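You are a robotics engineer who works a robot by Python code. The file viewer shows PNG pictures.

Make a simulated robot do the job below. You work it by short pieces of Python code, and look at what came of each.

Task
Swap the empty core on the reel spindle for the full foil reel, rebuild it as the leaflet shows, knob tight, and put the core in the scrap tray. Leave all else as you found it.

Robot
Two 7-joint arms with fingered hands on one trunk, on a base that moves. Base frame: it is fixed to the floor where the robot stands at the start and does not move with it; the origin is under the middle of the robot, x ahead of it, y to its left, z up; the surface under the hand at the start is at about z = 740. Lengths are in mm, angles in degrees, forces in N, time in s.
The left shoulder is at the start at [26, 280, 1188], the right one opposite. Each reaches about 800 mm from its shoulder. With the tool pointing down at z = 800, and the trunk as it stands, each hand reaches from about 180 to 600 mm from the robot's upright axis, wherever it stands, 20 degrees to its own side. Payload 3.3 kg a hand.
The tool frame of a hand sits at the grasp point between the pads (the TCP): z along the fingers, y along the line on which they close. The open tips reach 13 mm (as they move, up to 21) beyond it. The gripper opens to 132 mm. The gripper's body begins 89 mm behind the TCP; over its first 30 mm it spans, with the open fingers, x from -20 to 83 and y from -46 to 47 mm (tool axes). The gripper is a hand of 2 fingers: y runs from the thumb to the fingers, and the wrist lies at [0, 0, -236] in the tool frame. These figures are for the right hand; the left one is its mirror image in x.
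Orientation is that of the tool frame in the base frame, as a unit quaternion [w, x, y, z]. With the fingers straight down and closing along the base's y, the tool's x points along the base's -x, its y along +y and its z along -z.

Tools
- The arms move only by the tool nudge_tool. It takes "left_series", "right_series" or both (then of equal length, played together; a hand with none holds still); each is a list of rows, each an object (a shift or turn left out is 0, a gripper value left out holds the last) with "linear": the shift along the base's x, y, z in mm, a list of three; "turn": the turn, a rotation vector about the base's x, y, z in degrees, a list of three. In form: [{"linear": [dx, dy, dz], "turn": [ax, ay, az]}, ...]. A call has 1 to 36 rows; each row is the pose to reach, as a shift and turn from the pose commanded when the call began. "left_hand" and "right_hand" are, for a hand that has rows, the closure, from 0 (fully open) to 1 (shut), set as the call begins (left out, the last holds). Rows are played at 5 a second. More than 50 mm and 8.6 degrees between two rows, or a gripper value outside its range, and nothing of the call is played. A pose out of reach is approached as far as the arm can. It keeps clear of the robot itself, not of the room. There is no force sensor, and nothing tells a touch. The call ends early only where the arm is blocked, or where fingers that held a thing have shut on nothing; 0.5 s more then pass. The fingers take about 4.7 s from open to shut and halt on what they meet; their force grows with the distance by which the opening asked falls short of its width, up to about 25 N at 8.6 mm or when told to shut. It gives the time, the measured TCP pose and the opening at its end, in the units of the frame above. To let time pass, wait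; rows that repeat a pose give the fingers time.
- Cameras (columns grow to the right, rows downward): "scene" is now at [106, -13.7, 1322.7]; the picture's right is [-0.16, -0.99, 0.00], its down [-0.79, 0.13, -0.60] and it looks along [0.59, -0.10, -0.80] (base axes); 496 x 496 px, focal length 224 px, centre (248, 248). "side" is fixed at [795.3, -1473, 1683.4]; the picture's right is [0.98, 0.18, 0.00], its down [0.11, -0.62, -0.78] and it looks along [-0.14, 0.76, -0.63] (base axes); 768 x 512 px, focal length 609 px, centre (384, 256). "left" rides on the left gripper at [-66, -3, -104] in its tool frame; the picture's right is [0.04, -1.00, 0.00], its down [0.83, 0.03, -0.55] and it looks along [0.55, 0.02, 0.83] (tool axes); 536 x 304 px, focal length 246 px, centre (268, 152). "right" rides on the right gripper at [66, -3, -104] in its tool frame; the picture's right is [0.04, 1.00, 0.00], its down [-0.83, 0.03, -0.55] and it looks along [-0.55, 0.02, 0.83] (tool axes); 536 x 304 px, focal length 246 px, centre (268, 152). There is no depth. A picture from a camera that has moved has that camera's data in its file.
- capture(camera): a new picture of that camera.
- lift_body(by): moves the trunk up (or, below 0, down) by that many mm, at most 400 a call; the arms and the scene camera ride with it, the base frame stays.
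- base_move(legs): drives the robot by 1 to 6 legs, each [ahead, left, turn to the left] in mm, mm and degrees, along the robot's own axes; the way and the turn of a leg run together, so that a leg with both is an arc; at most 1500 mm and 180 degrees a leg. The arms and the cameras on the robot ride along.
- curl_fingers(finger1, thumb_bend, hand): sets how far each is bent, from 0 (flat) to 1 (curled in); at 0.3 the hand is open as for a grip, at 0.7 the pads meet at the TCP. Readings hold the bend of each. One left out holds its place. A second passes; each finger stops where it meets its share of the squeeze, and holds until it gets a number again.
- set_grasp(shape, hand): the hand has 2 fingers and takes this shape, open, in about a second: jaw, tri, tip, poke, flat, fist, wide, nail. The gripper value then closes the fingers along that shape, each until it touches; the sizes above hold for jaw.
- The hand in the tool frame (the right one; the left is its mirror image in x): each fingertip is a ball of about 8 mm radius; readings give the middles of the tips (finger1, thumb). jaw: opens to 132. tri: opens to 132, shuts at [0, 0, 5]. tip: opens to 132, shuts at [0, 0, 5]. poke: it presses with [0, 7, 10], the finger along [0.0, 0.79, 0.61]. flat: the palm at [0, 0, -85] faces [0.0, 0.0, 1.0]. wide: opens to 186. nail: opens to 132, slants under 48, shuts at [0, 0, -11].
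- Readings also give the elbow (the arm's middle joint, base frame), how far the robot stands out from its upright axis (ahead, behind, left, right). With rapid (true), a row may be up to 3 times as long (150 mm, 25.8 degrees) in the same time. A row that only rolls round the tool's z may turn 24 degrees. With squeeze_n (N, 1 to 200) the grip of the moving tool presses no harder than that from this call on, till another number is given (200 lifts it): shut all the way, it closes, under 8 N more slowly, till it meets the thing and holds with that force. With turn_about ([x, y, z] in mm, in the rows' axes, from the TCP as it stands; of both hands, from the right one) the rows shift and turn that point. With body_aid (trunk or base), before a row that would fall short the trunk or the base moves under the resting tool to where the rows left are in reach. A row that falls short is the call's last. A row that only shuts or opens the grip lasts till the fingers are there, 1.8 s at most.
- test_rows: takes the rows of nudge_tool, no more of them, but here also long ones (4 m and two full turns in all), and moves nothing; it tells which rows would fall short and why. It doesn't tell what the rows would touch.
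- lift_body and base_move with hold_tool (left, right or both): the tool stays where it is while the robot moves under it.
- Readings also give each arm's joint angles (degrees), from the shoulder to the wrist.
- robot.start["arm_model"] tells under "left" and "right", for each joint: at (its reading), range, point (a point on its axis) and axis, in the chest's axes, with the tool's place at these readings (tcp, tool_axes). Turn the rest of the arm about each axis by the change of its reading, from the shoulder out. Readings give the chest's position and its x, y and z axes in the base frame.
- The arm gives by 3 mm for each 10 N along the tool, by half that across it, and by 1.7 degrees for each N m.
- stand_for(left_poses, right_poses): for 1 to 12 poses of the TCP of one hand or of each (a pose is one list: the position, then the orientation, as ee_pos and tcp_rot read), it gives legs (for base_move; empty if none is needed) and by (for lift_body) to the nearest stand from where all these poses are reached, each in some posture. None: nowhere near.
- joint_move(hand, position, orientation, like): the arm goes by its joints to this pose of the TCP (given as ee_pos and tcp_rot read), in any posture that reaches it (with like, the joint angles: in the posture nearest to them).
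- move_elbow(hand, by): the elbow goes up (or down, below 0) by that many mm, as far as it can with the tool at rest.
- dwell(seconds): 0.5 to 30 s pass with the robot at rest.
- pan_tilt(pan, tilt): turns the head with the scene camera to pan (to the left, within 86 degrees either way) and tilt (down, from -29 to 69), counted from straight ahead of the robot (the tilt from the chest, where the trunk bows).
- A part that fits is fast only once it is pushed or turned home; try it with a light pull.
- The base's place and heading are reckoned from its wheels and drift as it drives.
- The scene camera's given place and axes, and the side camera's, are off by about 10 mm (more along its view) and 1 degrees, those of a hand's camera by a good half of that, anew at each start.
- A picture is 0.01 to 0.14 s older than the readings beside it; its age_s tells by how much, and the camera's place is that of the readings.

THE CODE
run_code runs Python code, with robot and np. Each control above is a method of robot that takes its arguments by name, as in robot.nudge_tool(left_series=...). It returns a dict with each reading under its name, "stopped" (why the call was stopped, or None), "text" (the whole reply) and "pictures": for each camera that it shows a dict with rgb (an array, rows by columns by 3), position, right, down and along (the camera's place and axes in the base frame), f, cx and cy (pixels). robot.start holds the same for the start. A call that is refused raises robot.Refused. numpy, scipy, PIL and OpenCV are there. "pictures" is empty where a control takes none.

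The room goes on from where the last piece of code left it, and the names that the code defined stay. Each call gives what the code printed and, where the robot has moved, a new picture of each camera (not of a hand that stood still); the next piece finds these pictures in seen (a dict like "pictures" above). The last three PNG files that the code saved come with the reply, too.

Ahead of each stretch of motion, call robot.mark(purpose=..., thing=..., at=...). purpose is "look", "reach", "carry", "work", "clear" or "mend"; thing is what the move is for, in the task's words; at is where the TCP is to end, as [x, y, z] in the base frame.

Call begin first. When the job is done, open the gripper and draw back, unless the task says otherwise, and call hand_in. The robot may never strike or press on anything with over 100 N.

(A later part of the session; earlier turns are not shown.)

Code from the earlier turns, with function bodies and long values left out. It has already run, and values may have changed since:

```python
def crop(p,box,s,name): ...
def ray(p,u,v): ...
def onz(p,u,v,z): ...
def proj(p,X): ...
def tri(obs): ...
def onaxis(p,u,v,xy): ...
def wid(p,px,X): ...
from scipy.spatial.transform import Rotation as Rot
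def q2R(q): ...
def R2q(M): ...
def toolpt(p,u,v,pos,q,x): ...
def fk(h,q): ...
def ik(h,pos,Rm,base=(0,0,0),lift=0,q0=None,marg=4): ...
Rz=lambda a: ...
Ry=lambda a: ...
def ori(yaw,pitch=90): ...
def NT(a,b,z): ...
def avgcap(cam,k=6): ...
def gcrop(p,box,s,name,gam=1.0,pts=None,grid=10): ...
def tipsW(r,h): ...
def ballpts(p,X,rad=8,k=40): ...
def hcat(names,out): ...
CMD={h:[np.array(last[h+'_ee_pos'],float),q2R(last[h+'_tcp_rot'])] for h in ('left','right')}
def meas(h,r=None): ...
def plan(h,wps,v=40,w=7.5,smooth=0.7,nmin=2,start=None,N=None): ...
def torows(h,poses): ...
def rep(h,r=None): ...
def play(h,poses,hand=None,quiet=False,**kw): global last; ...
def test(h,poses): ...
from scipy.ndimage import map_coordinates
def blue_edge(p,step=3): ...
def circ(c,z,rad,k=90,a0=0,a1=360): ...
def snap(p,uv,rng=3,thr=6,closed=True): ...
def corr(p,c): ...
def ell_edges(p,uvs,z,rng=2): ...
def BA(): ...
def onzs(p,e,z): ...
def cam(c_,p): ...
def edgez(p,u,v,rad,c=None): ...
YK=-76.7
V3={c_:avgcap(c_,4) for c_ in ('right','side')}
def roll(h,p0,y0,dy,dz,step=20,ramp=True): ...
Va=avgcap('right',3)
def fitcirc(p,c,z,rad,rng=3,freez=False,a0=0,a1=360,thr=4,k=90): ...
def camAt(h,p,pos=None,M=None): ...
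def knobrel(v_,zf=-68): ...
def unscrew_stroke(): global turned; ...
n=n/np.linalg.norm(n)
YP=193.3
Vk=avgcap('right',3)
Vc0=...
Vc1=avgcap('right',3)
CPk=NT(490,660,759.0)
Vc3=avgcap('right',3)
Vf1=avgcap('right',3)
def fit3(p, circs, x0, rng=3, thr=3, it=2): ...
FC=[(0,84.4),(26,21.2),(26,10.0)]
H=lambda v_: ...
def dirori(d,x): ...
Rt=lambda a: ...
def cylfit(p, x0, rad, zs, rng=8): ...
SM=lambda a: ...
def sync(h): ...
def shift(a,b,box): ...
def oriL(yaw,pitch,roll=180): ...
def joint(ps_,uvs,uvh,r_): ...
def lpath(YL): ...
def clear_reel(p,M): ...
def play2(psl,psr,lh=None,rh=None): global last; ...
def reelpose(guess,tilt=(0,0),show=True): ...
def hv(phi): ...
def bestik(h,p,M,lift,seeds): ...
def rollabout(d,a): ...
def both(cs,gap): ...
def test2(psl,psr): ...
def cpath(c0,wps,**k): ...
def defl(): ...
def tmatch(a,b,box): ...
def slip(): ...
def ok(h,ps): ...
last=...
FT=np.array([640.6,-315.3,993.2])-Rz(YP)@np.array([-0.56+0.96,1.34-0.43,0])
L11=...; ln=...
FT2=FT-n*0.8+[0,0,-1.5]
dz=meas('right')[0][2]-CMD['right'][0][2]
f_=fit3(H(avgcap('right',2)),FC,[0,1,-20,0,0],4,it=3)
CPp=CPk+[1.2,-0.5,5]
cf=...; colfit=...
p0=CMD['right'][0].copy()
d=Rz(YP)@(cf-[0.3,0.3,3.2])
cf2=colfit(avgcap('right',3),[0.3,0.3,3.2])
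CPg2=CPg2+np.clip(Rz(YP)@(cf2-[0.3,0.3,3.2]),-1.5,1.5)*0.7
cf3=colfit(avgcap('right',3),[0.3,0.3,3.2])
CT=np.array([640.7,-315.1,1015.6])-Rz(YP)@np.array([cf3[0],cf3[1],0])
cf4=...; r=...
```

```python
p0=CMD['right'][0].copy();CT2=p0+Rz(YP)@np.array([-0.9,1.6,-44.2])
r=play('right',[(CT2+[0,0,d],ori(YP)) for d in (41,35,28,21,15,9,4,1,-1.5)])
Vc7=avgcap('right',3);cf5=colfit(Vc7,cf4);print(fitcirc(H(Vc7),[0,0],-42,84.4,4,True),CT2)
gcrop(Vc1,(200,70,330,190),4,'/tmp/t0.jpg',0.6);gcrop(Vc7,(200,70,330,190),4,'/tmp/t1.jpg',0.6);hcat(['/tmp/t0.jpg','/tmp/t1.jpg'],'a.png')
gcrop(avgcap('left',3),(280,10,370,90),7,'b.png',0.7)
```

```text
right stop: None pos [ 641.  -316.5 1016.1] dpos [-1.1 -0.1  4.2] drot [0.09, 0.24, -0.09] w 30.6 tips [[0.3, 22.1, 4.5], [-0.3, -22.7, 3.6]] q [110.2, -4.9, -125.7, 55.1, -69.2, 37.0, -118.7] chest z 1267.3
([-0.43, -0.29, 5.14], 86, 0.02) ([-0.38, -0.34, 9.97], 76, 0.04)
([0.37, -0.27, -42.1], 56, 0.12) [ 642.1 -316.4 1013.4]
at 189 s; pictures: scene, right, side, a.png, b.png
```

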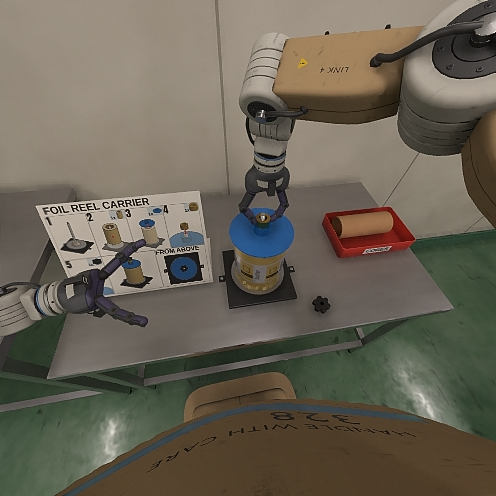

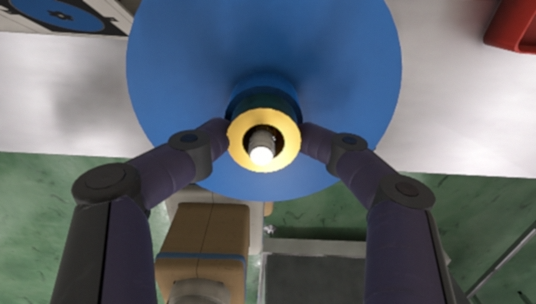

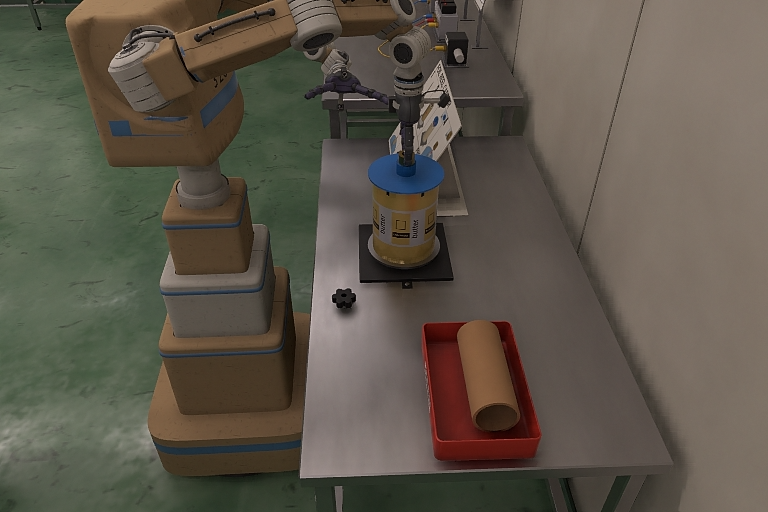

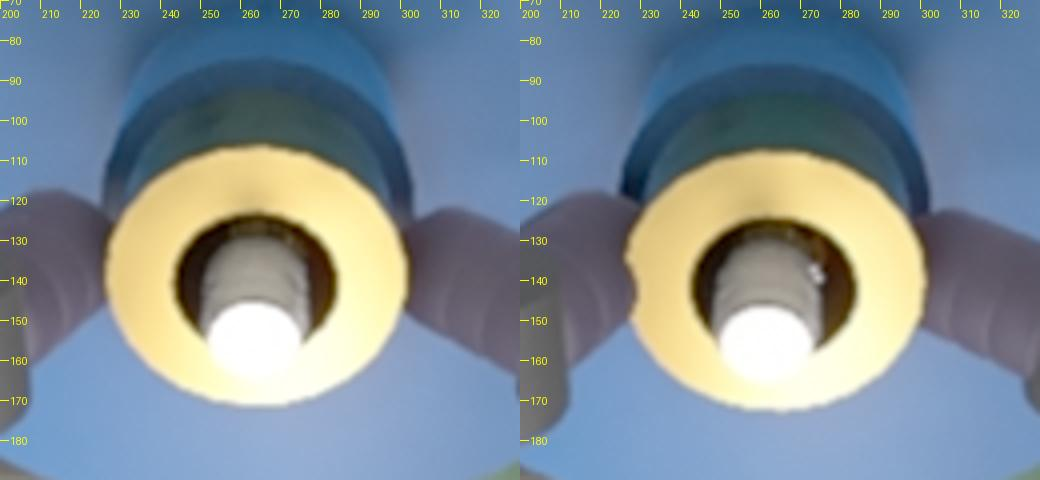

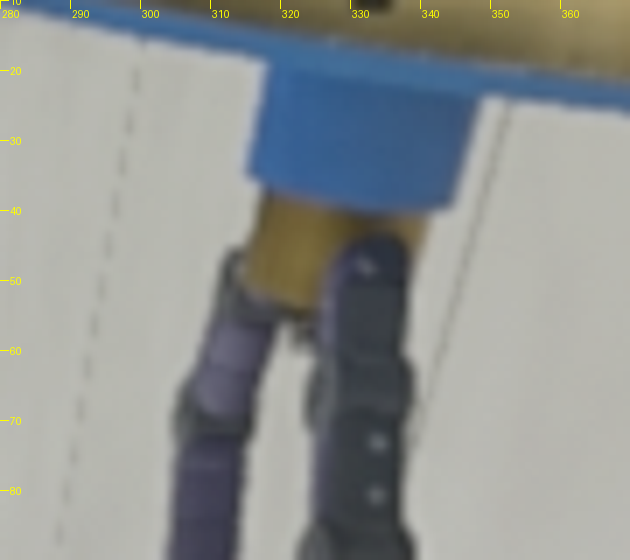

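```python
robot.mark(purpose='clear',thing='brass collar',at=(CT2+[0,0,50]).tolist())
r=play('right',[(CT2+[0,0,1],ori(YP))]*3,hand=0.66)
CMD['right'][0]=CMD['right'][0]+[-1.1,-0.1,1.1];p0=CMD['right'][0].copy()
KG=np.array([537.9,-515.8,762.3])
if r['right_width']>50:
    robot.mark(purpose='reach',thing='knob',at=KG.tolist())
    ps=plan('right',[(p0+[0,0,50],None),(NT(450,575,1045),None),(KG+[0,0,190],None),(KG+[0,0,10],None)],v=40,smooth=0.45)+[(KG+[0,0,1],ori(YP))]
    r=play('right',ps)
    def knobmodel(k=14):
        P_=[]
        for j in range(6):
            a=np.radians(60*j);th=a+np.radians(np.linspace(-62,62,k));P_.append(np.c_[18*np.cos(a)+7.2*np.cos(th),18*np.sin(a)+7.2*np.sin(th),np.zeros(k)])
        return P_
    def knobshow(v_,name):
        p=H(v_);k=fitcirc(p,[0.8,.6],3,6,7)[0];k=fitcirc(p,k[:2],3,6,2);print(k)
        gcrop(p,(190,65,340,200),3.6,name,0.55,proj(p,np.concatenate(knobmodel())+[k[0][0],k[0][1],3]));return np.array(k[0])
    Vk2=avgcap('right',3);knobshow(Vk,'/tmp/t0.jpg');kf=knobshow(Vk2,'/tmp/t1.jpg');hcat(['/tmp/t0.jpg','/tmp/t1.jpg'],'a.png')
```

```text
right stop: None pos [ 640.7 -315.7 1014.5] dpos [-1.4  0.7  0.1] drot [-0.03, 0.23, -0.09] w 63.2 tips [[-0.3, 39.4, 5.1], [-0.2, -40.3, 5.8]] q [110.3, -5.0, -125.6, 55.3, -69.4, 37.0, -118.6] chest z 1266.4
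right stop: None pos [ 538.4 -516.9  763.4] dpos [ 0.5 -1.1  0.1] drot [-0.03, 0.23, -0.21] w 63.1 tips [[-0.3, 39.4, 5.1], [-0.2, -40.3, 5.8]] q [79.7, 34.1, -125.0, 93.8, -49.2, -11.5, -121.1] chest z 1266.9
([1.68, 2.07, 6.03], 90, 0.04)
([-0.47, 0.69, 5.9], 90, 0.04)
at 194 s; pictures: scene, right, side, a.png
```

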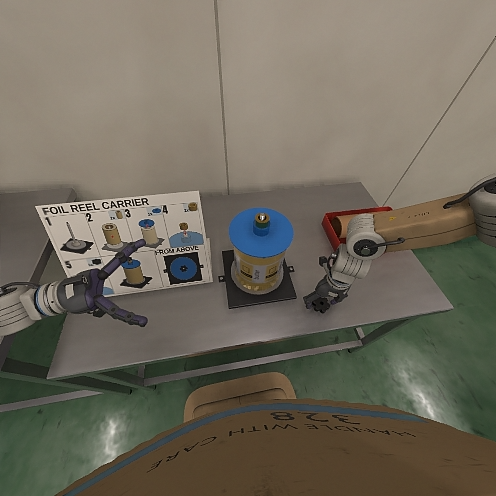

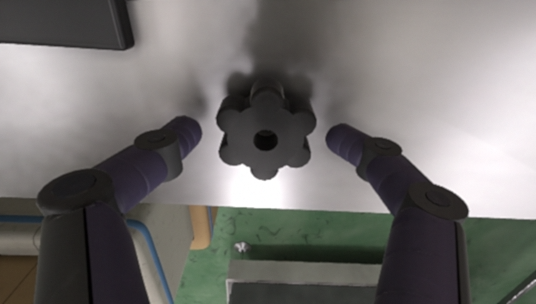

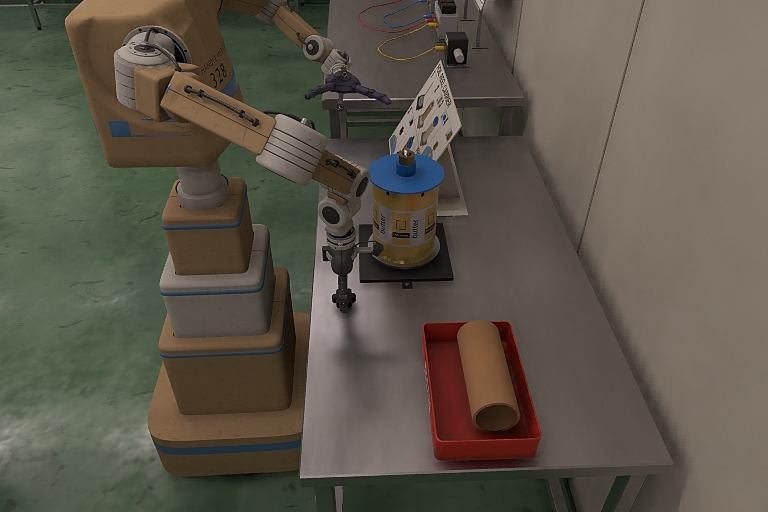

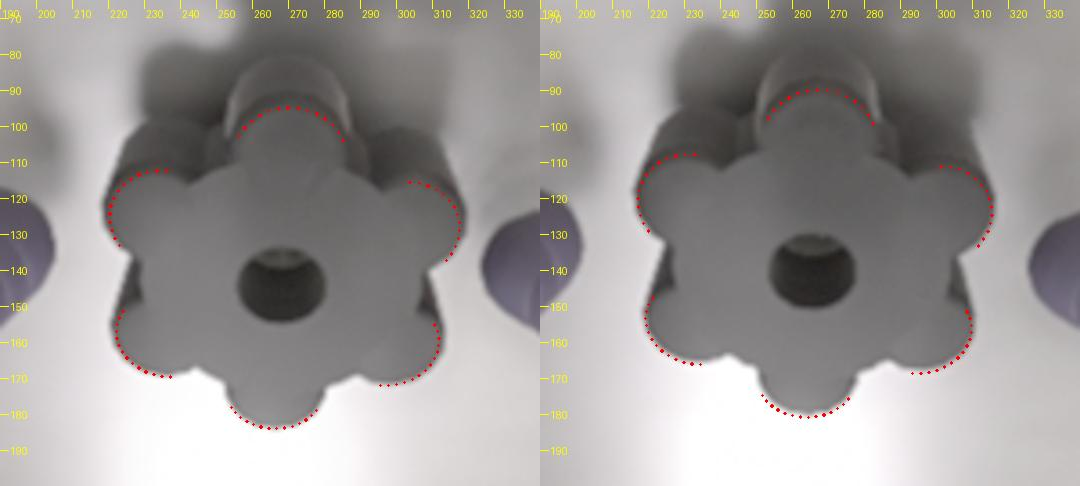

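```python
KG2=CMD['right'][0]+Rz(YP)@np.array([-0.4,0.1,-1.7])
r=play('right',[(KG2,ori(YP))]*6,hand=1.0)
kf2=knobshow(avgcap('right',3),'/tmp/t0.jpg')
Y0=YK+300
KT=np.array([641.4,-314.0,1040.0])
if 33<r['right_width']<42:
    robot.mark(purpose='carry',thing='knob',at=(KT+[0,0,7]).tolist())
    ps=[(KG2+[0,0,4],ori(YP))];ps+=plan('right',[(KG2+[0,0,190],ori(YP+8)),(NT(450,575,1052),ori(YP+18)),(KT+[0,0,42],ori(Y0)),(KT+[0,0,21],None)],v=38,smooth=0.5,start=ps[-1])
    r=play('right',ps)
    Vk3=avgcap('right',3);kf3=knobshow(Vk3,'/tmp/t1.jpg');hcat(['/tmp/t0.jpg','/tmp/t1.jpg'],'a.png');knobrel(Vk3,-88);print(fit3(H(Vk3),FC[:2],[0,0,-88,0,0],5,it=3))
    L12=avgcap('left',3);gcrop(L12,(280,20,370,110),8,'b.png',0.7,proj(L11,ln))
```

```text
right stop: None pos [ 538.9 -515.4  762.9] dpos [0.6 0.4 1.3] drot [-0.03, 0.23, -0.21] w 38.1 tips [[0.0, 26.7, 5.5], [-0.5, -26.2, 3.3]] q [79.3, 33.9, -125.1, 93.0, -48.9, -11.3, -121.5] chest z 1266.9
([1.94, 1.09, 6.1], 90, 0.03)
right stop: None pos [ 641.3 -312.6 1061.8] dpos [-0.1  1.4  0.8] drot [-0.21, -0.08, -0.02] w 37.9 tips [[0.2, 26.2, 3.9], [0.6, -25.3, 3.6]] q [117.6, -7.5, -131.6, 55.3, -67.1, 46.7, -147.1] chest z 1267.1
([1.98, 1.11, 6.12], 87, 0.05)
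flange ([1.18, 1.46, -88.48], 43, 0.15) hole ([2.01, 1.11, 6.12], 88, 0.01) uv [266.3 145.1] knob over flange 92.81
([0.96, 1.59, -88.47, -0.31, -0.16], [58, 69], 0.17)
at 200 s; pictures: scene, right, side, a.png, b.png
```

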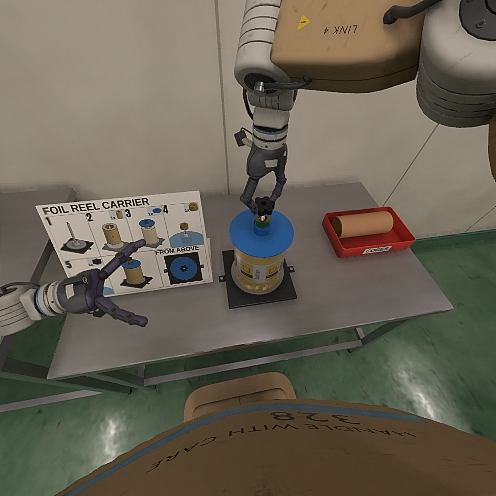

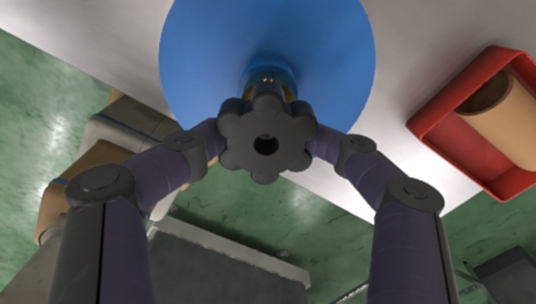

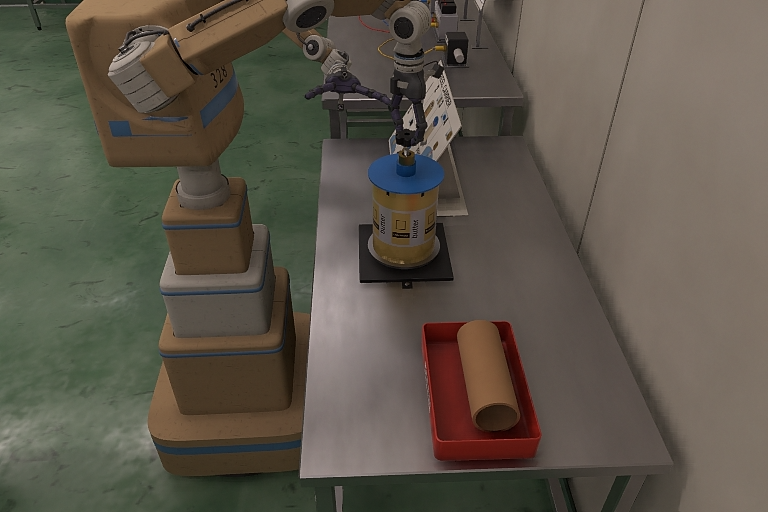

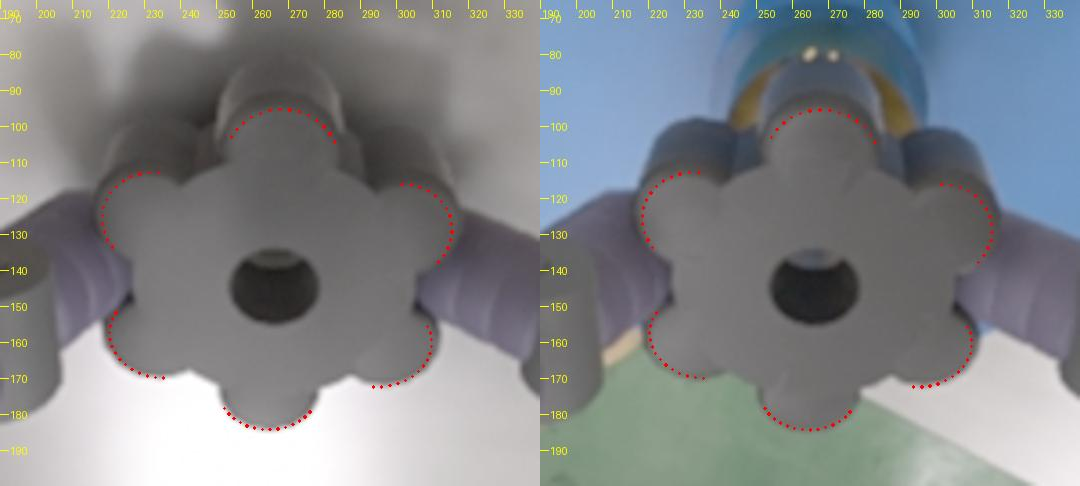

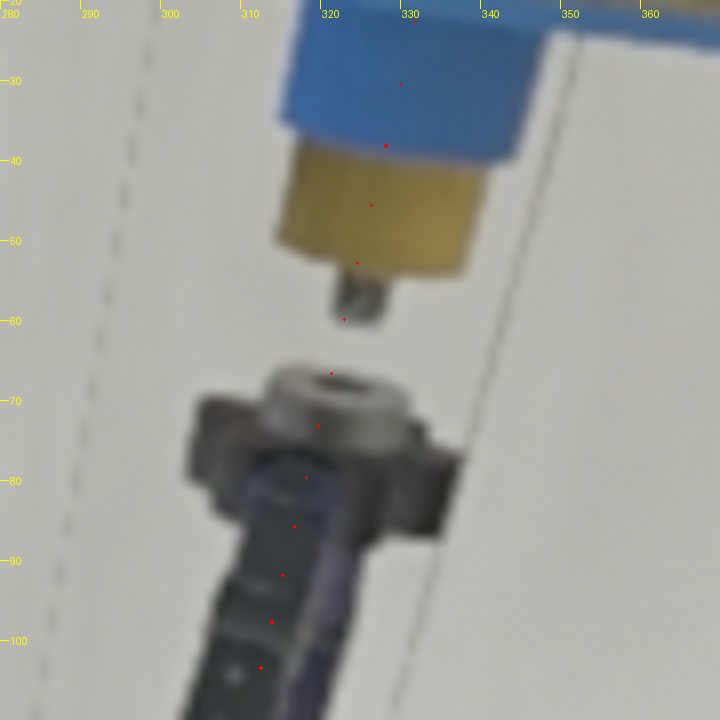

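```python
p0=CMD['right'][0].copy();KS=p0+Rz(Y0)@np.array([0.3,0.5,-15.6]);print(KS)
r=play('right',[(KS+[0,0,d],ori(Y0)) for d in (13,9,5.5,2.5,0,-1.5)])
def knobrel(v_,zf=-68):
    p=H(v_)
    f=fitcirc(p,[0.5,0.5],zf,84.4,6,True)[0];f=fitcirc(p,f[:2],f[2],84.4,2,True)
    k=fitcirc(p,[1.2,0.6],3,6,5)[0];k=fitcirc(p,k[:2],3,6,2)
    uv=proj(p,[k[0][0],k[0][1],3]);X=onaxis(p,*uv,f[0][:2]);hgt=X[2]-f[0][2]
    print('flange',f,'hole',k,'knob over flange',round(hgt,2));return hgt
hg=knobrel(avgcap('right',3),-73)
if hg<80:
    robot.mark(purpose='work',thing='knob',at=(KS+[0,0,-7]).tolist())
    r=play('right',roll('right',CMD['right'][0],Y0,-300,-1.46,step=20))
    v_=avgcap('right',3);hg=knobrel(v_,-72);knobshow(v_,'a.png');screwed=300
gcrop(avgcap('left',3),(290,25,360,90),8,'b.png',0.7)
```

```text
[ 641.5 -314.6 1045.4]
right stop: None pos [ 641.5 -314.5 1045.9] dpos [-0.   0.1  2. ] drot [-0.21, -0.08, -0.02] w 38.3 tips [[0.2, 26.2, 3.9], [0.4, -25.8, 4.0]] q [115.7, -6.7, -131.0, 56.2, -65.9, 44.2, -146.1] chest z 1267.1
flange ([1.22, 0.34, -72.08], 53, 0.21) hole ([1.94, 0.6, 6.13], 90, 0.01) knob over flange 76.27
right stop: None pos [ 640.8 -313.8 1044.1] dpos [-0.7  0.8  1.7] drot [-0.07, -0.09, -0.39] w 38.4 tips [[0.6, 25.1, 4.0], [0.4, -25.8, 4.0]] q [112.1, -6.7, -124.2, 50.2, -75.2, 39.4, 146.5] chest z 1266.4
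flange ([1.02, 0.13, -70.42], 52, 0.14) hole ([2.22, 0.46, 6.19], 90, 0.07) knob over flange 75.39
([2.23, 0.46, 6.19], 90, 0.07)
at 206 s; pictures: scene, right, side, a.png, b.png
```

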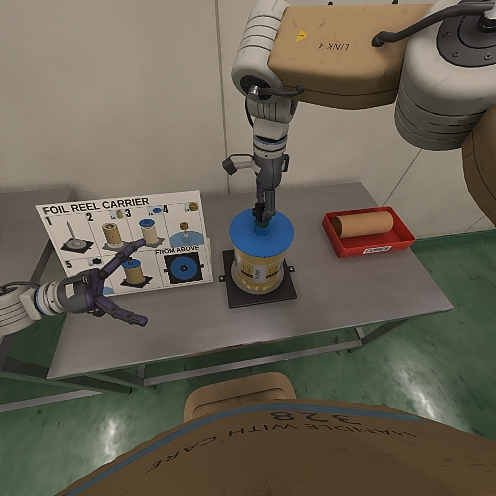

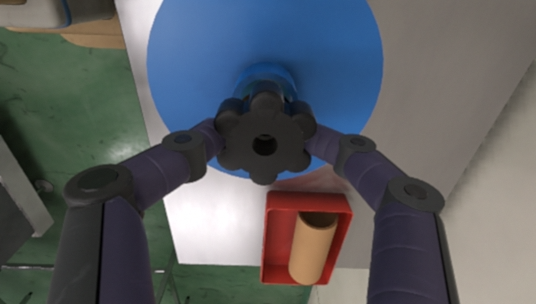

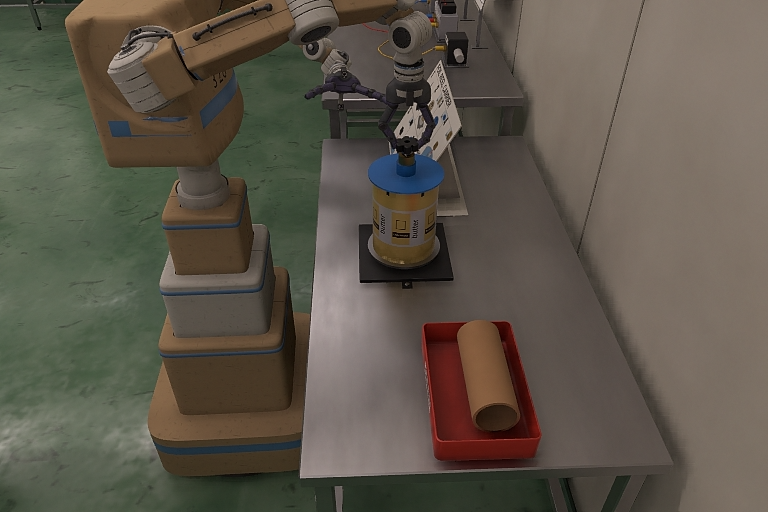

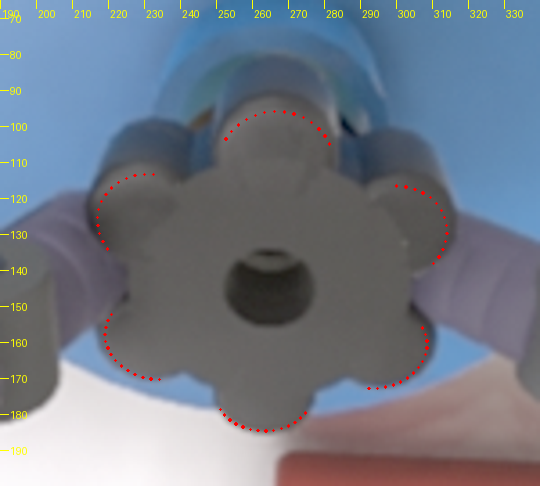

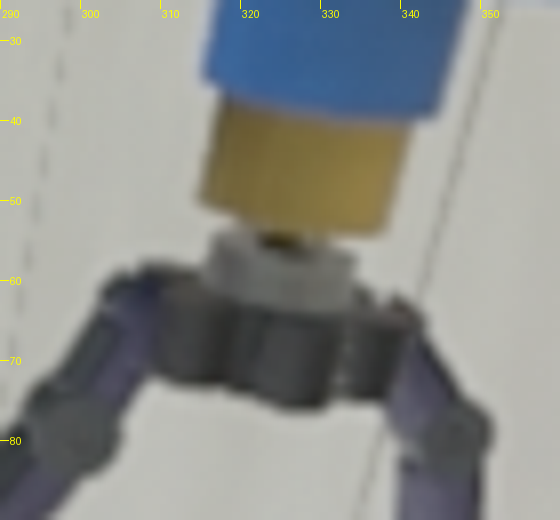

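```python
KXY=np.array([641.5,-314.3,0])
def zk(s): return 1045.9-s/360*1.75
def rewind():
    p0=CMD['right'][0].copy();p1=KXY+[0,0,zk(screwed)]
    play('right',[(p1,CMD['right'][1])]+roll('right',p1,YK,300,0,step=22),hand=0.675)
    return knobrel(avgcap('right',3),-72+screwed/360*1.75)
def screw(deg=300):
    global screwed
    p1=CMD['right'][0].copy()
    r=play('right',[(p1,ori(Y0))]+roll('right',p1,Y0,-deg,-deg/360*1.75,step=21),hand=1.0);screwed+=deg
    v_=avgcap('right',3);hg=knobrel(v_,-72+screwed/360*1.75);knobshow(v_,'a.png');return hg
for i in range(2):
    h0=rewind()
    if h0<72.8 or last['right_width']<56: break
    hg=screw()
    if last['stopped']: break
gcrop(avgcap('left',3),(290,25,360,90),8,'b.png',0.7);print(screwed)
```

```text
right stop: None pos [ 640.8 -314.9 1043.5] dpos [-0.7 -0.6 -0.9] drot [-0.38, 0.34, 0.28] w 61.1 tips [[-0.3, 38.1, 4.8], [-0.7, -39.7, 4.7]] q [117.8, -7.4, -136.3, 59.1, -58.6, 47.7, -141.0] chest z 1267.2
flange ([0.16, 0.37, -71.06], 56, 0.16) hole ([1.43, 0.27, 6.13], 90, 0.01) knob over flange 76.15
right stop: None pos [ 642.  -315.6 1041.9] dpos [ 0.5 -1.3 -1.1] drot [-0.11, 0.23, -0.23] w 44.5 tips [[0.1, 30.2, 5.4], [-0.2, -30.4, 4.3]] q [111.7, -7.2, -124.1, 49.2, -75.7, 39.5, 145.6] chest z 1266.4
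flange ([0.69, 0.43, -69.24], 55, 0.16) hole ([1.99, 0.35, 6.16], 86, 0.05) knob over flange 74.36
([2.0, 0.34, 6.16], 86, 0.05)
right stop: None pos [ 642.3 -315.9 1041.9] dpos [ 0.8 -1.6 -1.1] drot [-0.34, 0.23, 0.13] w 60.3 tips [[-0.3, 38.1, 5.4], [-0.3, -38.9, 4.8]] q [118.4, -7.6, -138.3, 60.4, -55.2, 48.5, -138.4] chest z 1267.0
flange ([0.31, -0.11, -69.48], 56, 0.2) hole ([1.63, -0.03, 6.13], 90, 0.02) knob over flange 74.65
right stop: None pos [ 641.3 -314.9 1040.8] dpos [-0.2 -0.6 -0.7] drot [-0.04, 0.32, -0.23] w 43.1 tips [[-0.2, 27.8, 5.4], [-0.7, -29.3, 4.1]] q [111.0, -7.2, -123.3, 48.2, -76.8, 38.8, 144.5] chest z 1267.0
flange ([0.9, 0.15, -67.74], 58, 0.12) hole ([2.0, -0.07, 6.17], 86, 0.04) knob over flange 72.53
([2.0, -0.07, 6.17], 86, 0.04)
900
at 223 s; pictures: scene, right, side, a.png, b.png
```

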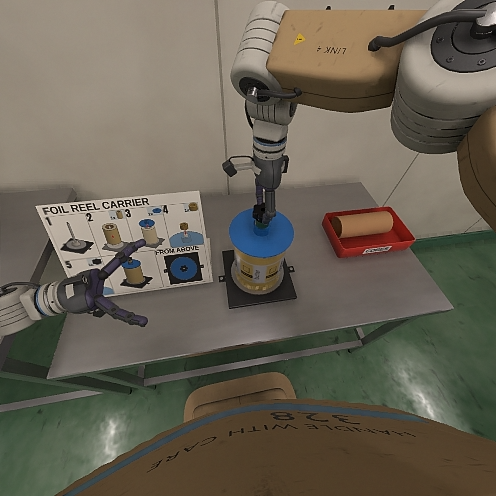

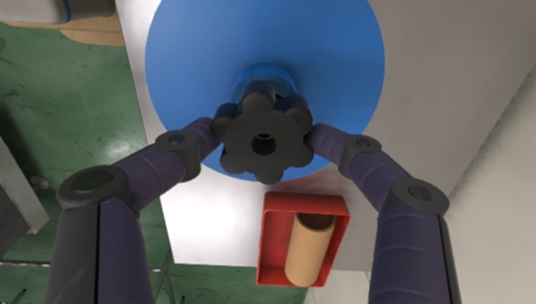

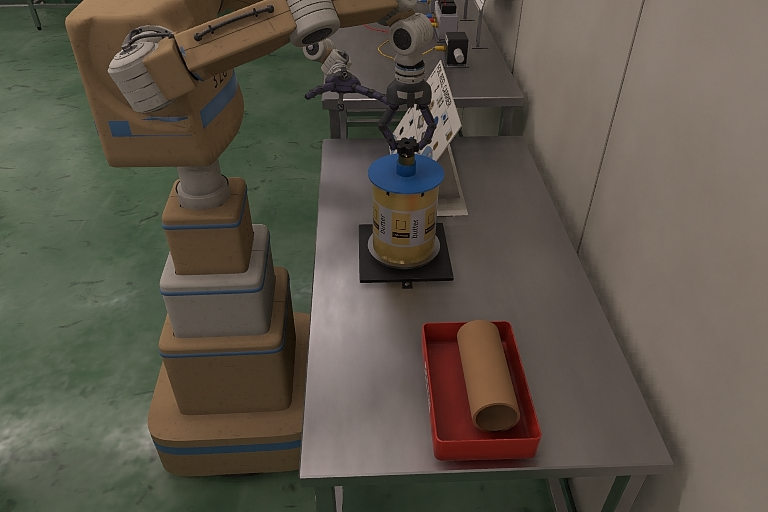

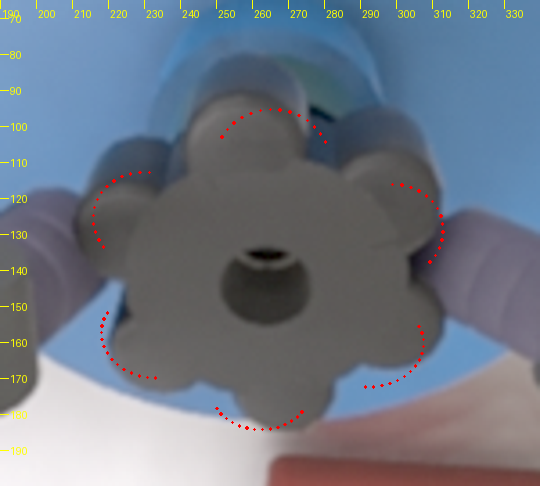

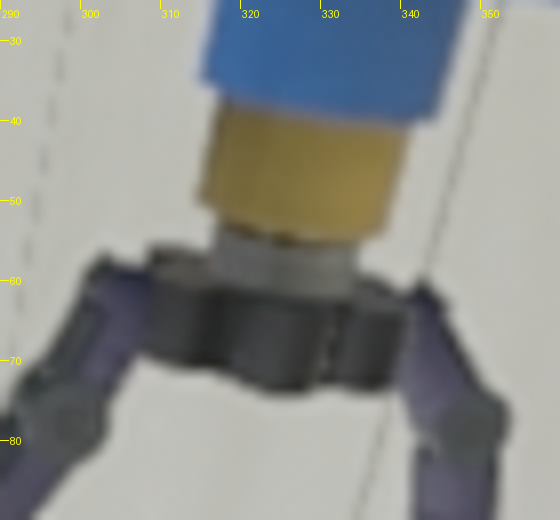

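```python
def knobangle(v_):
    p=H(v_);k=fitcirc(p,[1.2,.6],4.5,6,5)[0];k=fitcirc(p,k[:2],4.5,6,2)[0];s=k[2]/6
    a=p['rgb'].astype(float);sc=(a[...,2]-a[...,0])/(a[...,2]+a[...,0]+1);out=[]
    rr=np.arange(17,28,.1)*s
    for th in np.arange(-35,35.1,1):
        uv=proj(p,np.c_[k[0]+rr*np.cos(np.radians(th)),k[1]+rr*np.sin(np.radians(th)),np.full(len(rr),4.5)])
        pr=np.stack([map_coordinates(a[...,c],[uv[:,1]-.5,uv[:,0]-.5],order=1) for c in range(3)],1)
        dd=np.linalg.norm(pr-pr[0],axis=1);i=np.argmax(dd>0.5*dd[-12:].mean()) if dd[-12:].mean()<60 else np.argmax(dd>30);out.append((th,rr[i]/s))
    o=np.array(out);w=np.clip(o[:,1]-22,0,None);return float((o[:,0]@w)/w.sum())
ka=knobangle(avgcap('right',3));print('angle',ka,'start',knobangle(V3['right']),knobangle(Va))
Y1=Y0+ka
p1=KXY+[0,0,zk(screwed)+0.6]
r=play('right',[(p1,CMD['right'][1])]*2+roll('right',p1,YK,Y1-YK,0,step=22),hand=0.675)
v_=avgcap('right',3);h0=knobrel(v_,-68);kb=knobangle(v_);print('angle',kb)
Y1+=np.clip(kb,-15,15) if abs(kb)>2 else 0
r=play('right',[(p1,ori(Y1))]*5,hand=1.0)
r=play('right',roll('right',p1,Y1,-200,-200/360*1.75,step=20));ycur=Y1-200
v_=avgcap('right',3);hg=knobrel(v_,-67);knobshow(v_,'a.png');print('angle',knobangle(v_))
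gcrop(avgcap('left',3),(290,25,360,90),8,'b.png',0.7)
```

```text
angle 11.692585895117512 start 0.6976284584980156 0.4312500000000031
right stop: None pos [ 643.  -314.3 1041.3] dpos [ 1.5  0.  -0.8] drot [-0.26, -0.0, 0.39] w 59.8 tips [[-0.6, 38.2, 4.6], [-0.6, -38.6, 5.1]] q [118.9, -7.6, -139.6, 61.5, -52.7, 48.7, -148.4] chest z 1268.4
flange ([1.28, -0.53, -69.07], 58, 0.21) hole ([1.56, -0.29, 6.04], 90, 0.05) knob over flange 72.54
angle -2.6326194398681615
right stop: None pos [ 641.4 -314.9 1041.5] dpos [-0.1 -0.6 -0.6] drot [-0.26, 0.0, -0.15] w 37.9 tips [[0.6, 26.2, 4.1], [-0.2, -25.9, 4.3]] q [118.7, -7.4, -138.9, 61.5, -53.7, 48.2, -146.0] chest z 1268.4
right stop: None pos [ 641.3 -314.9 1040.5] dpos [-0.2 -0.6 -0.7] drot [-0.1, 0.33, -0.31] w 38.1 tips [[0.6, 26.2, 4.1], [-0.2, -25.9, 4.3]] q [111.9, -7.1, -125.5, 50.1, -73.9, 40.4, 38.0] chest z 1266.5
flange ([-0.16, 0.43, -67.13], 53, 0.06) hole ([1.6, 0.51, 6.12], 90, 0.04) knob over flange 73.03
([1.6, 0.51, 6.12], 90, 0.07)
angle 0.8353140916808213
at 232 s; pictures: scene, right, side, a.png, b.png
```

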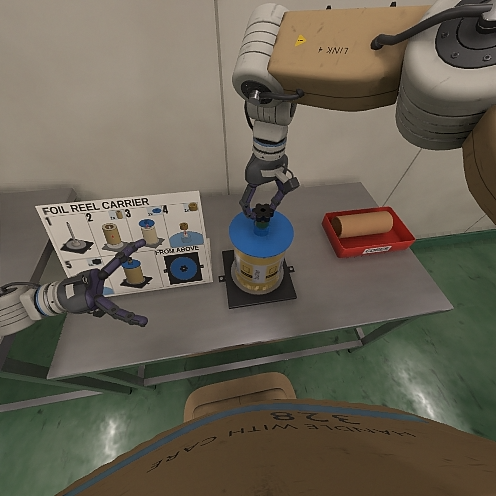

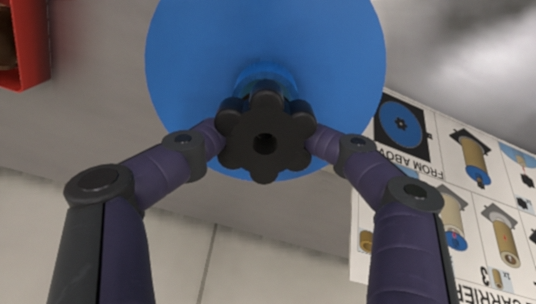

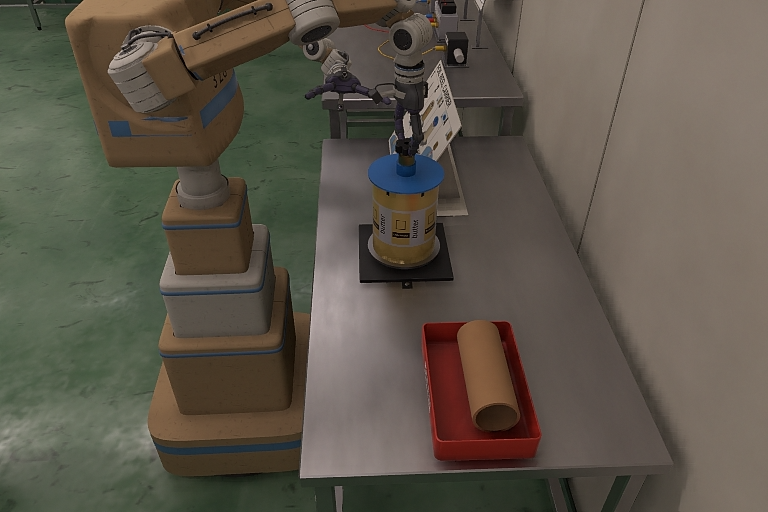

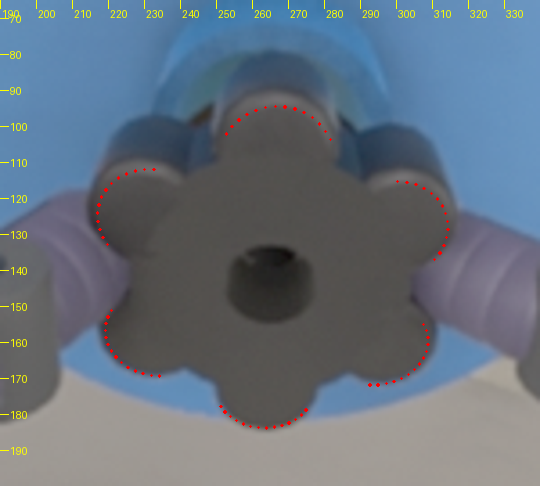

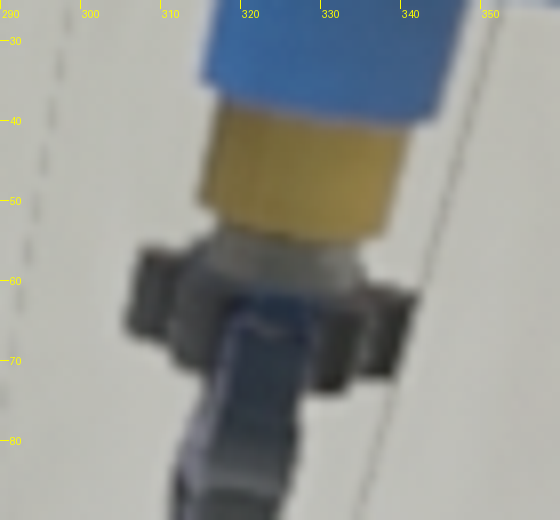

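```python
def turn_on(deg,step=12):
    global ycur
    ps=roll('right',CMD['right'][0],ycur,-deg,-deg/360*1.75,step=step)
    s=ok('right',ps)
    if 'every' not in s: print(s);return None
    r=play('right',ps);ycur-=deg
    v_=avgcap('right',3);hg=knobrel(v_,-67);knobshow(v_,'a.png');a=knobangle(v_)
    lag=Rot.from_matrix(meas('right')[1]@CMD['right'][1].T).as_rotvec(degrees=True)[2];print('ycur',ycur,'angle',round(a,1),'lag',round(lag,2));return a,lag
turn_on(118)
gcrop(avgcap('left',3),(290,25,360,90),8,'b.png',0.7)
```

```text
right stop: None pos [ 642.1 -314.5 1040.1] dpos [ 0.6 -0.2 -0.5] drot [-0.08, 0.08, -0.55] w 38.3 tips [[0.2, 24.9, 4.3], [-0.2, -25.9, 4.3]] q [110.4, -7.0, -122.0, 47.7, -77.7, 37.4, 153.0] chest z 1266.4
flange ([0.98, -0.27, -66.55], 57, 0.14) hole ([1.79, -0.26, 6.1], 90, 0.04) knob over flange 70.88
([1.78, -0.26, 6.1], 90, 0.04)
ycur -85.64003354475065 angle 1.0 lag -0.55
at 234 s; pictures: scene, right, side, a.png, b.png
```

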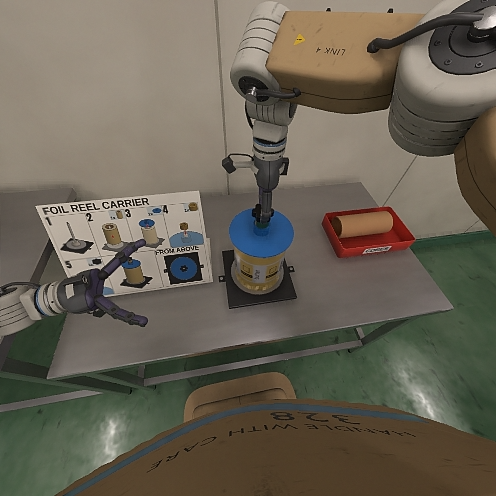

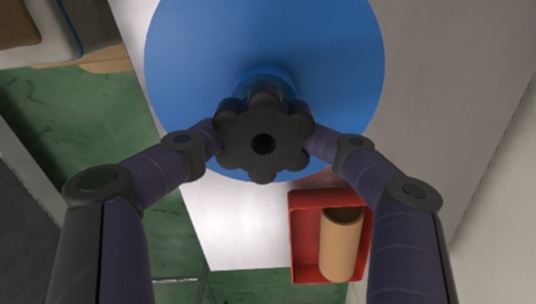

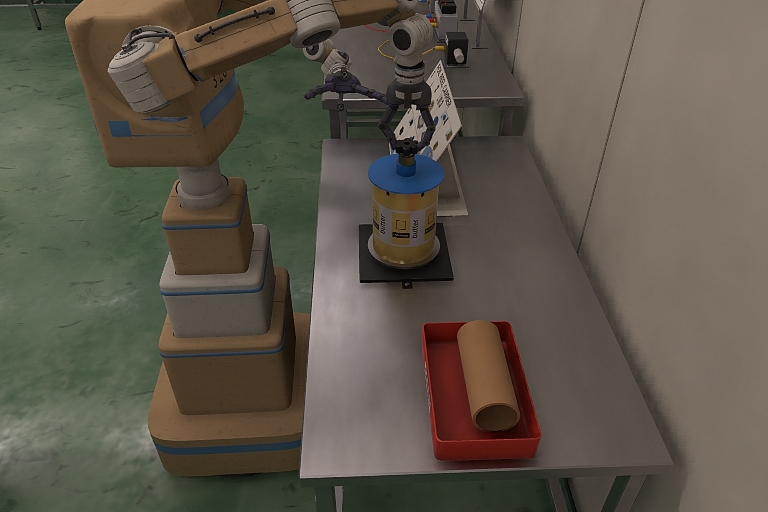

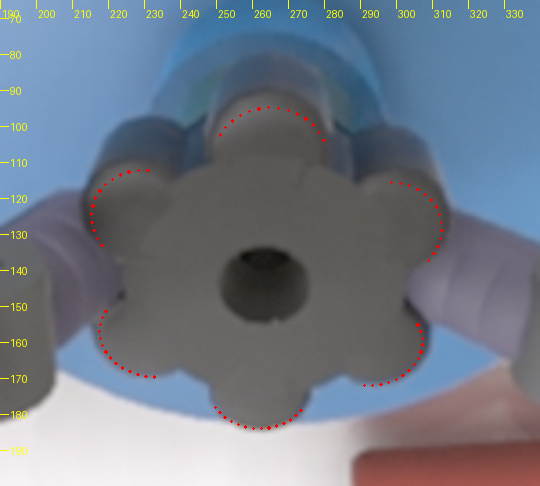

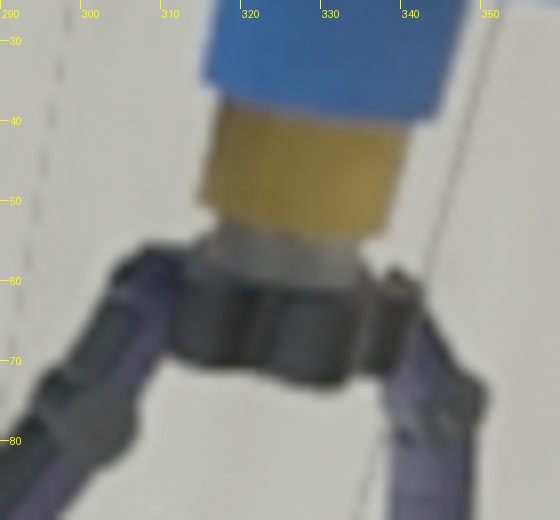

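```python
p1=CMD['right'][0].copy()
r=play('right',[(p1,CMD['right'][1])]*3+roll('right',p1,ycur,240,0,step=22),hand=0.675);ycur+=240
v_=avgcap('right',3);h0=knobrel(v_,-67);kb=knobangle(v_);print('angle',kb)
ycur+=np.clip(kb,-15,15) if abs(kb)>2.5 else 0
r=play('right',[(p1,ori(ycur))]*5,hand=1.0)
for i in range(7):
    o=turn_on(30,step=10)
    if o is None or last['stopped'] or o[0]>4 or o[1]>1.0: break
gcrop(avgcap('left',3),(290,25,360,90),8,'b.png',0.7)
```

```text
right stop: None pos [ 641.9 -315.4 1040.7] dpos [ 0.4 -1.1  0.1] drot [-0.17, 0.27, -0.01] w 61.2 tips [[0.1, 37.6, 5.4], [-0.3, -38.9, 3.8]] q [117.1, -7.0, -135.3, 58.9, -59.5, 46.7, -72.6] chest z 1266.3
flange ([0.83, 0.66, -67.44], 57, 0.25) hole ([1.45, 0.29, 6.03], 90, 0.05) knob over flange 71.44
angle 0.4080267558528083
right stop: None pos [ 641.3 -315.2 1039.9] dpos [-0.2 -0.9 -0.7] drot [-0.2, 0.16, -0.13] w 37.2 tips [[0.0, 25.5, 3.1], [0.3, -25.9, 4.6]] q [117.0, -7.0, -135.3, 58.9, -59.5, 46.6, -72.4] chest z 1266.3
right stop: None pos [ 641.6 -315.2 1039.9] dpos [ 0.1 -0.9 -0.5] drot [-0.05, 0.15, -0.15] w 36.8 tips [[0.1, 26.2, 4.8], [-0.3, -25.2, 4.2]] q [114.0, -6.7, -129.1, 54.1, -68.6, 42.9, -49.6] chest z 1266.3
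flange ([-0.01, 1.39, -66.92], 56, 0.17) hole ([1.55, 0.96, 6.1], 90, 0.04) knob over flange 72.45
([1.54, 0.96, 6.1], 90, 0.04)
ycur 124.35996645524935 angle -0.0 lag -0.15
right stop: None pos [ 641.8 -315.5 1039.6] dpos [ 0.3 -1.2 -0.7] drot [-0.25, 0.23, -0.06] w 36.8 tips [[0.1, 26.2, 4.8], [-0.3, -25.2, 4.2]] q [112.7, -7.0, -127.2, 51.6, -71.8, 41.6, -22.6] chest z 1267.1
flange ([0.35, 0.94, -66.65], 56, 0.1) hole ([1.59, 0.96, 6.12], 90, 0.01) knob over flange 71.69
([1.59, 0.96, 6.12], 90, 0.02)
ycur 94.35996645524935 angle 0.8 lag -0.06
right stop: None pos [ 640.6 -315.8 1040.7] dpos [-0.9 -1.5  0.6] drot [-0.12, 0.19, -0.09] w 36.3 tips [[0.1, 26.2, 4.8], [-0.6, -26.1, 5.6]] q [111.8, -6.7, -124.5, 50.4, -74.5, 39.3, 5.6] chest z 1267.2
flange ([0.06, 1.06, -66.95], 57, 0.15) hole ([1.3, 0.76, 6.1], 81, 0.05) knob over flange 71.98
([1.29, 0.77, 6.1], 81, 0.04)
ycur 64.35996645524935 angle 1.0 lag -0.09
right stop: None pos [ 640.7 -316.1 1040.5] dpos [-0.8 -1.8  0.5] drot [-0.18, 0.19, -0.03] w 37.6 tips [[0.1, 26.9, 5.2], [-0.6, -26.1, 5.6]] q [111.9, -7.2, -125.6, 50.0, -73.9, 40.4, 35.6] chest z 1267.2
flange ([0.4, 1.15, -66.78], 58, 0.07) hole ([1.15, 0.99, 6.1], 90, 0.06) knob over flange 71.01
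([1.15, 0.99, 6.1], 90, 0.06)
ycur 34.35996645524935 angle 0.3 lag -0.03
right stop: None pos [ 641.5 -314.3 1040.2] dpos [0.  0.  0.3] drot [-0.23, -0.01, -0.23] w 36.3 tips [[0.1, 25.3, 3.7], [0.5, -25.2, 3.5]] q [111.2, -7.2, -124.1, 49.2, -75.5, 39.0, 64.8] chest z 1267.2
flange ([-0.15, 0.76, -66.41], 56, 0.12) hole ([1.42, 0.95, 6.11], 90, 0.04) knob over flange 72.01
([1.42, 0.95, 6.11], 90, 0.04)
ycur 4.359966455249349 angle 0.4 lag -0.23
right stop: None pos [ 641.2 -314.1 1040.1] dpos [-0.3  0.2  0.4] drot [-0.22, 0.05, 0.21] w 36.3 tips [[0.1, 25.3, 3.7], [0.5, -25.2, 3.5]] q [112.1, -6.9, -125.6, 51.0, -73.5, 40.2, 96.2] chest z 1268.2
flange ([0.2, 0.95, -66.23], 53, 0.06) hole ([1.4, 0.74, 6.13], 90, 0.02) knob over flange 71.19
([1.4, 0.74, 6.13], 90, 0.01)
ycur -25.64003354475065 angle 0.2 lag 0.21
right stop: None pos [ 640.1 -315.  1039.2] dpos [-1.4 -0.7 -0.4] drot [-0.26, 0.01, -0.15] w 35.8 tips [[-0.6, 25.7, 3.8], [0.2, -26.7, 4.8]] q [111.4, -7.1, -124.0, 49.4, -75.5, 38.9, 124.8] chest z 1267.9
flange ([0.75, 0.42, -66.26], 55, 0.14) hole ([1.36, 0.09, 6.09], 90, 0.05) knob over flange 70.25
([1.37, 0.09, 6.09], 90, 0.06)
ycur -55.64003354475065 angle 0.5 lag -0.15
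at 249 s; pictures: scene, right, side, a.png, b.png
```

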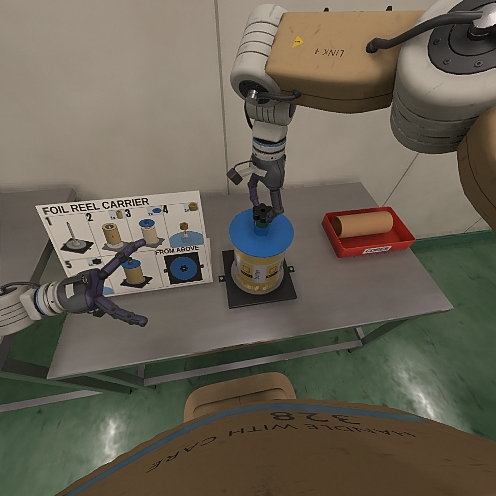

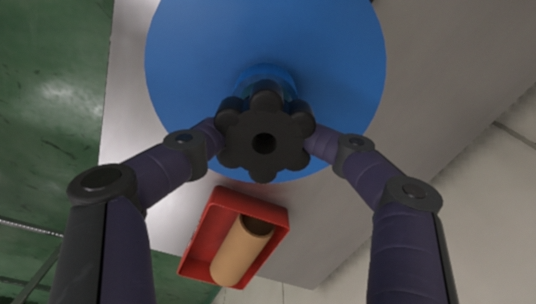

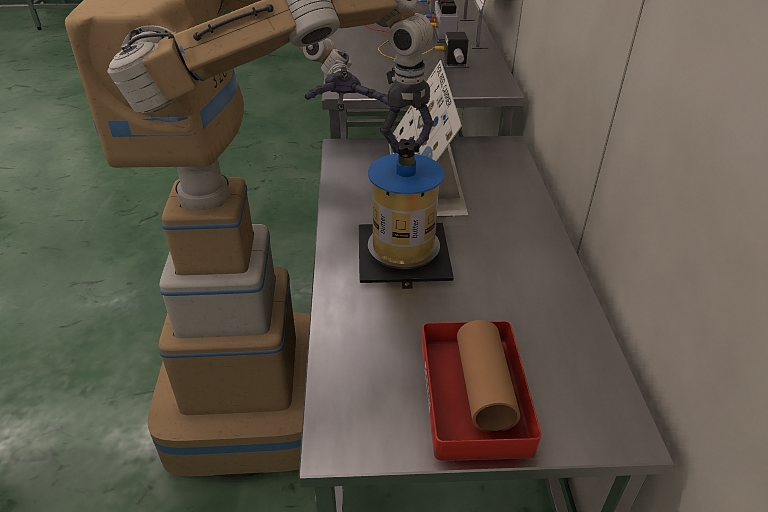

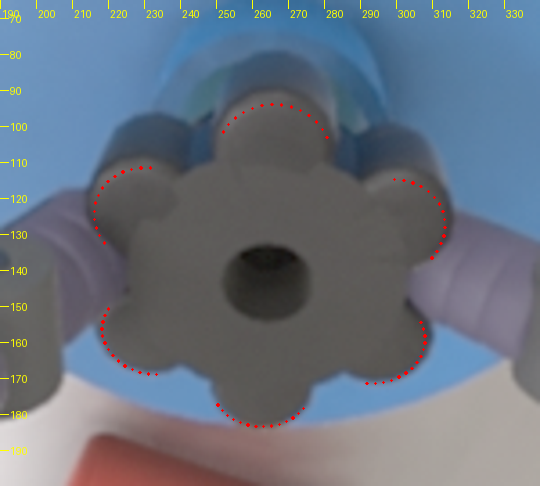

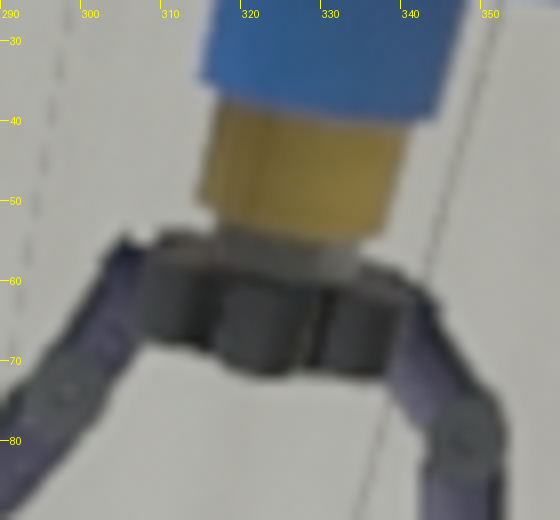

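```python
o=turn_on(38,step=8)
v_=avgcap('right',6)
for j,w_ in enumerate((Va,v_)): gcrop(w_,(245,125,285,160),12,f'/tmp/t{j}.jpg',0.45)
hcat([f'/tmp/t{j}.jpg' for j in range(2)],'b.png')
```

```text
right stop: None pos [ 640.1 -314.9 1038.9] dpos [-1.4 -0.6 -0.5] drot [-0.24, 0.25, -0.01] w 35.8 tips [[-0.6, 25.7, 3.8], [0.2, -26.7, 4.8]] q [109.8, -7.6, -121.7, 46.1, -78.7, 37.3, 159.5] chest z 1268.7
flange ([1.07, 0.48, -66.02], 57, 0.15) hole ([1.38, 0.35, 6.11], 90, 0.03) knob over flange 69.52
([1.38, 0.34, 6.11], 90, 0.02)
ycur -93.64003354475065 angle 0.4 lag -0.01
at 251 s; pictures: scene, right, side, a.png, b.png
```

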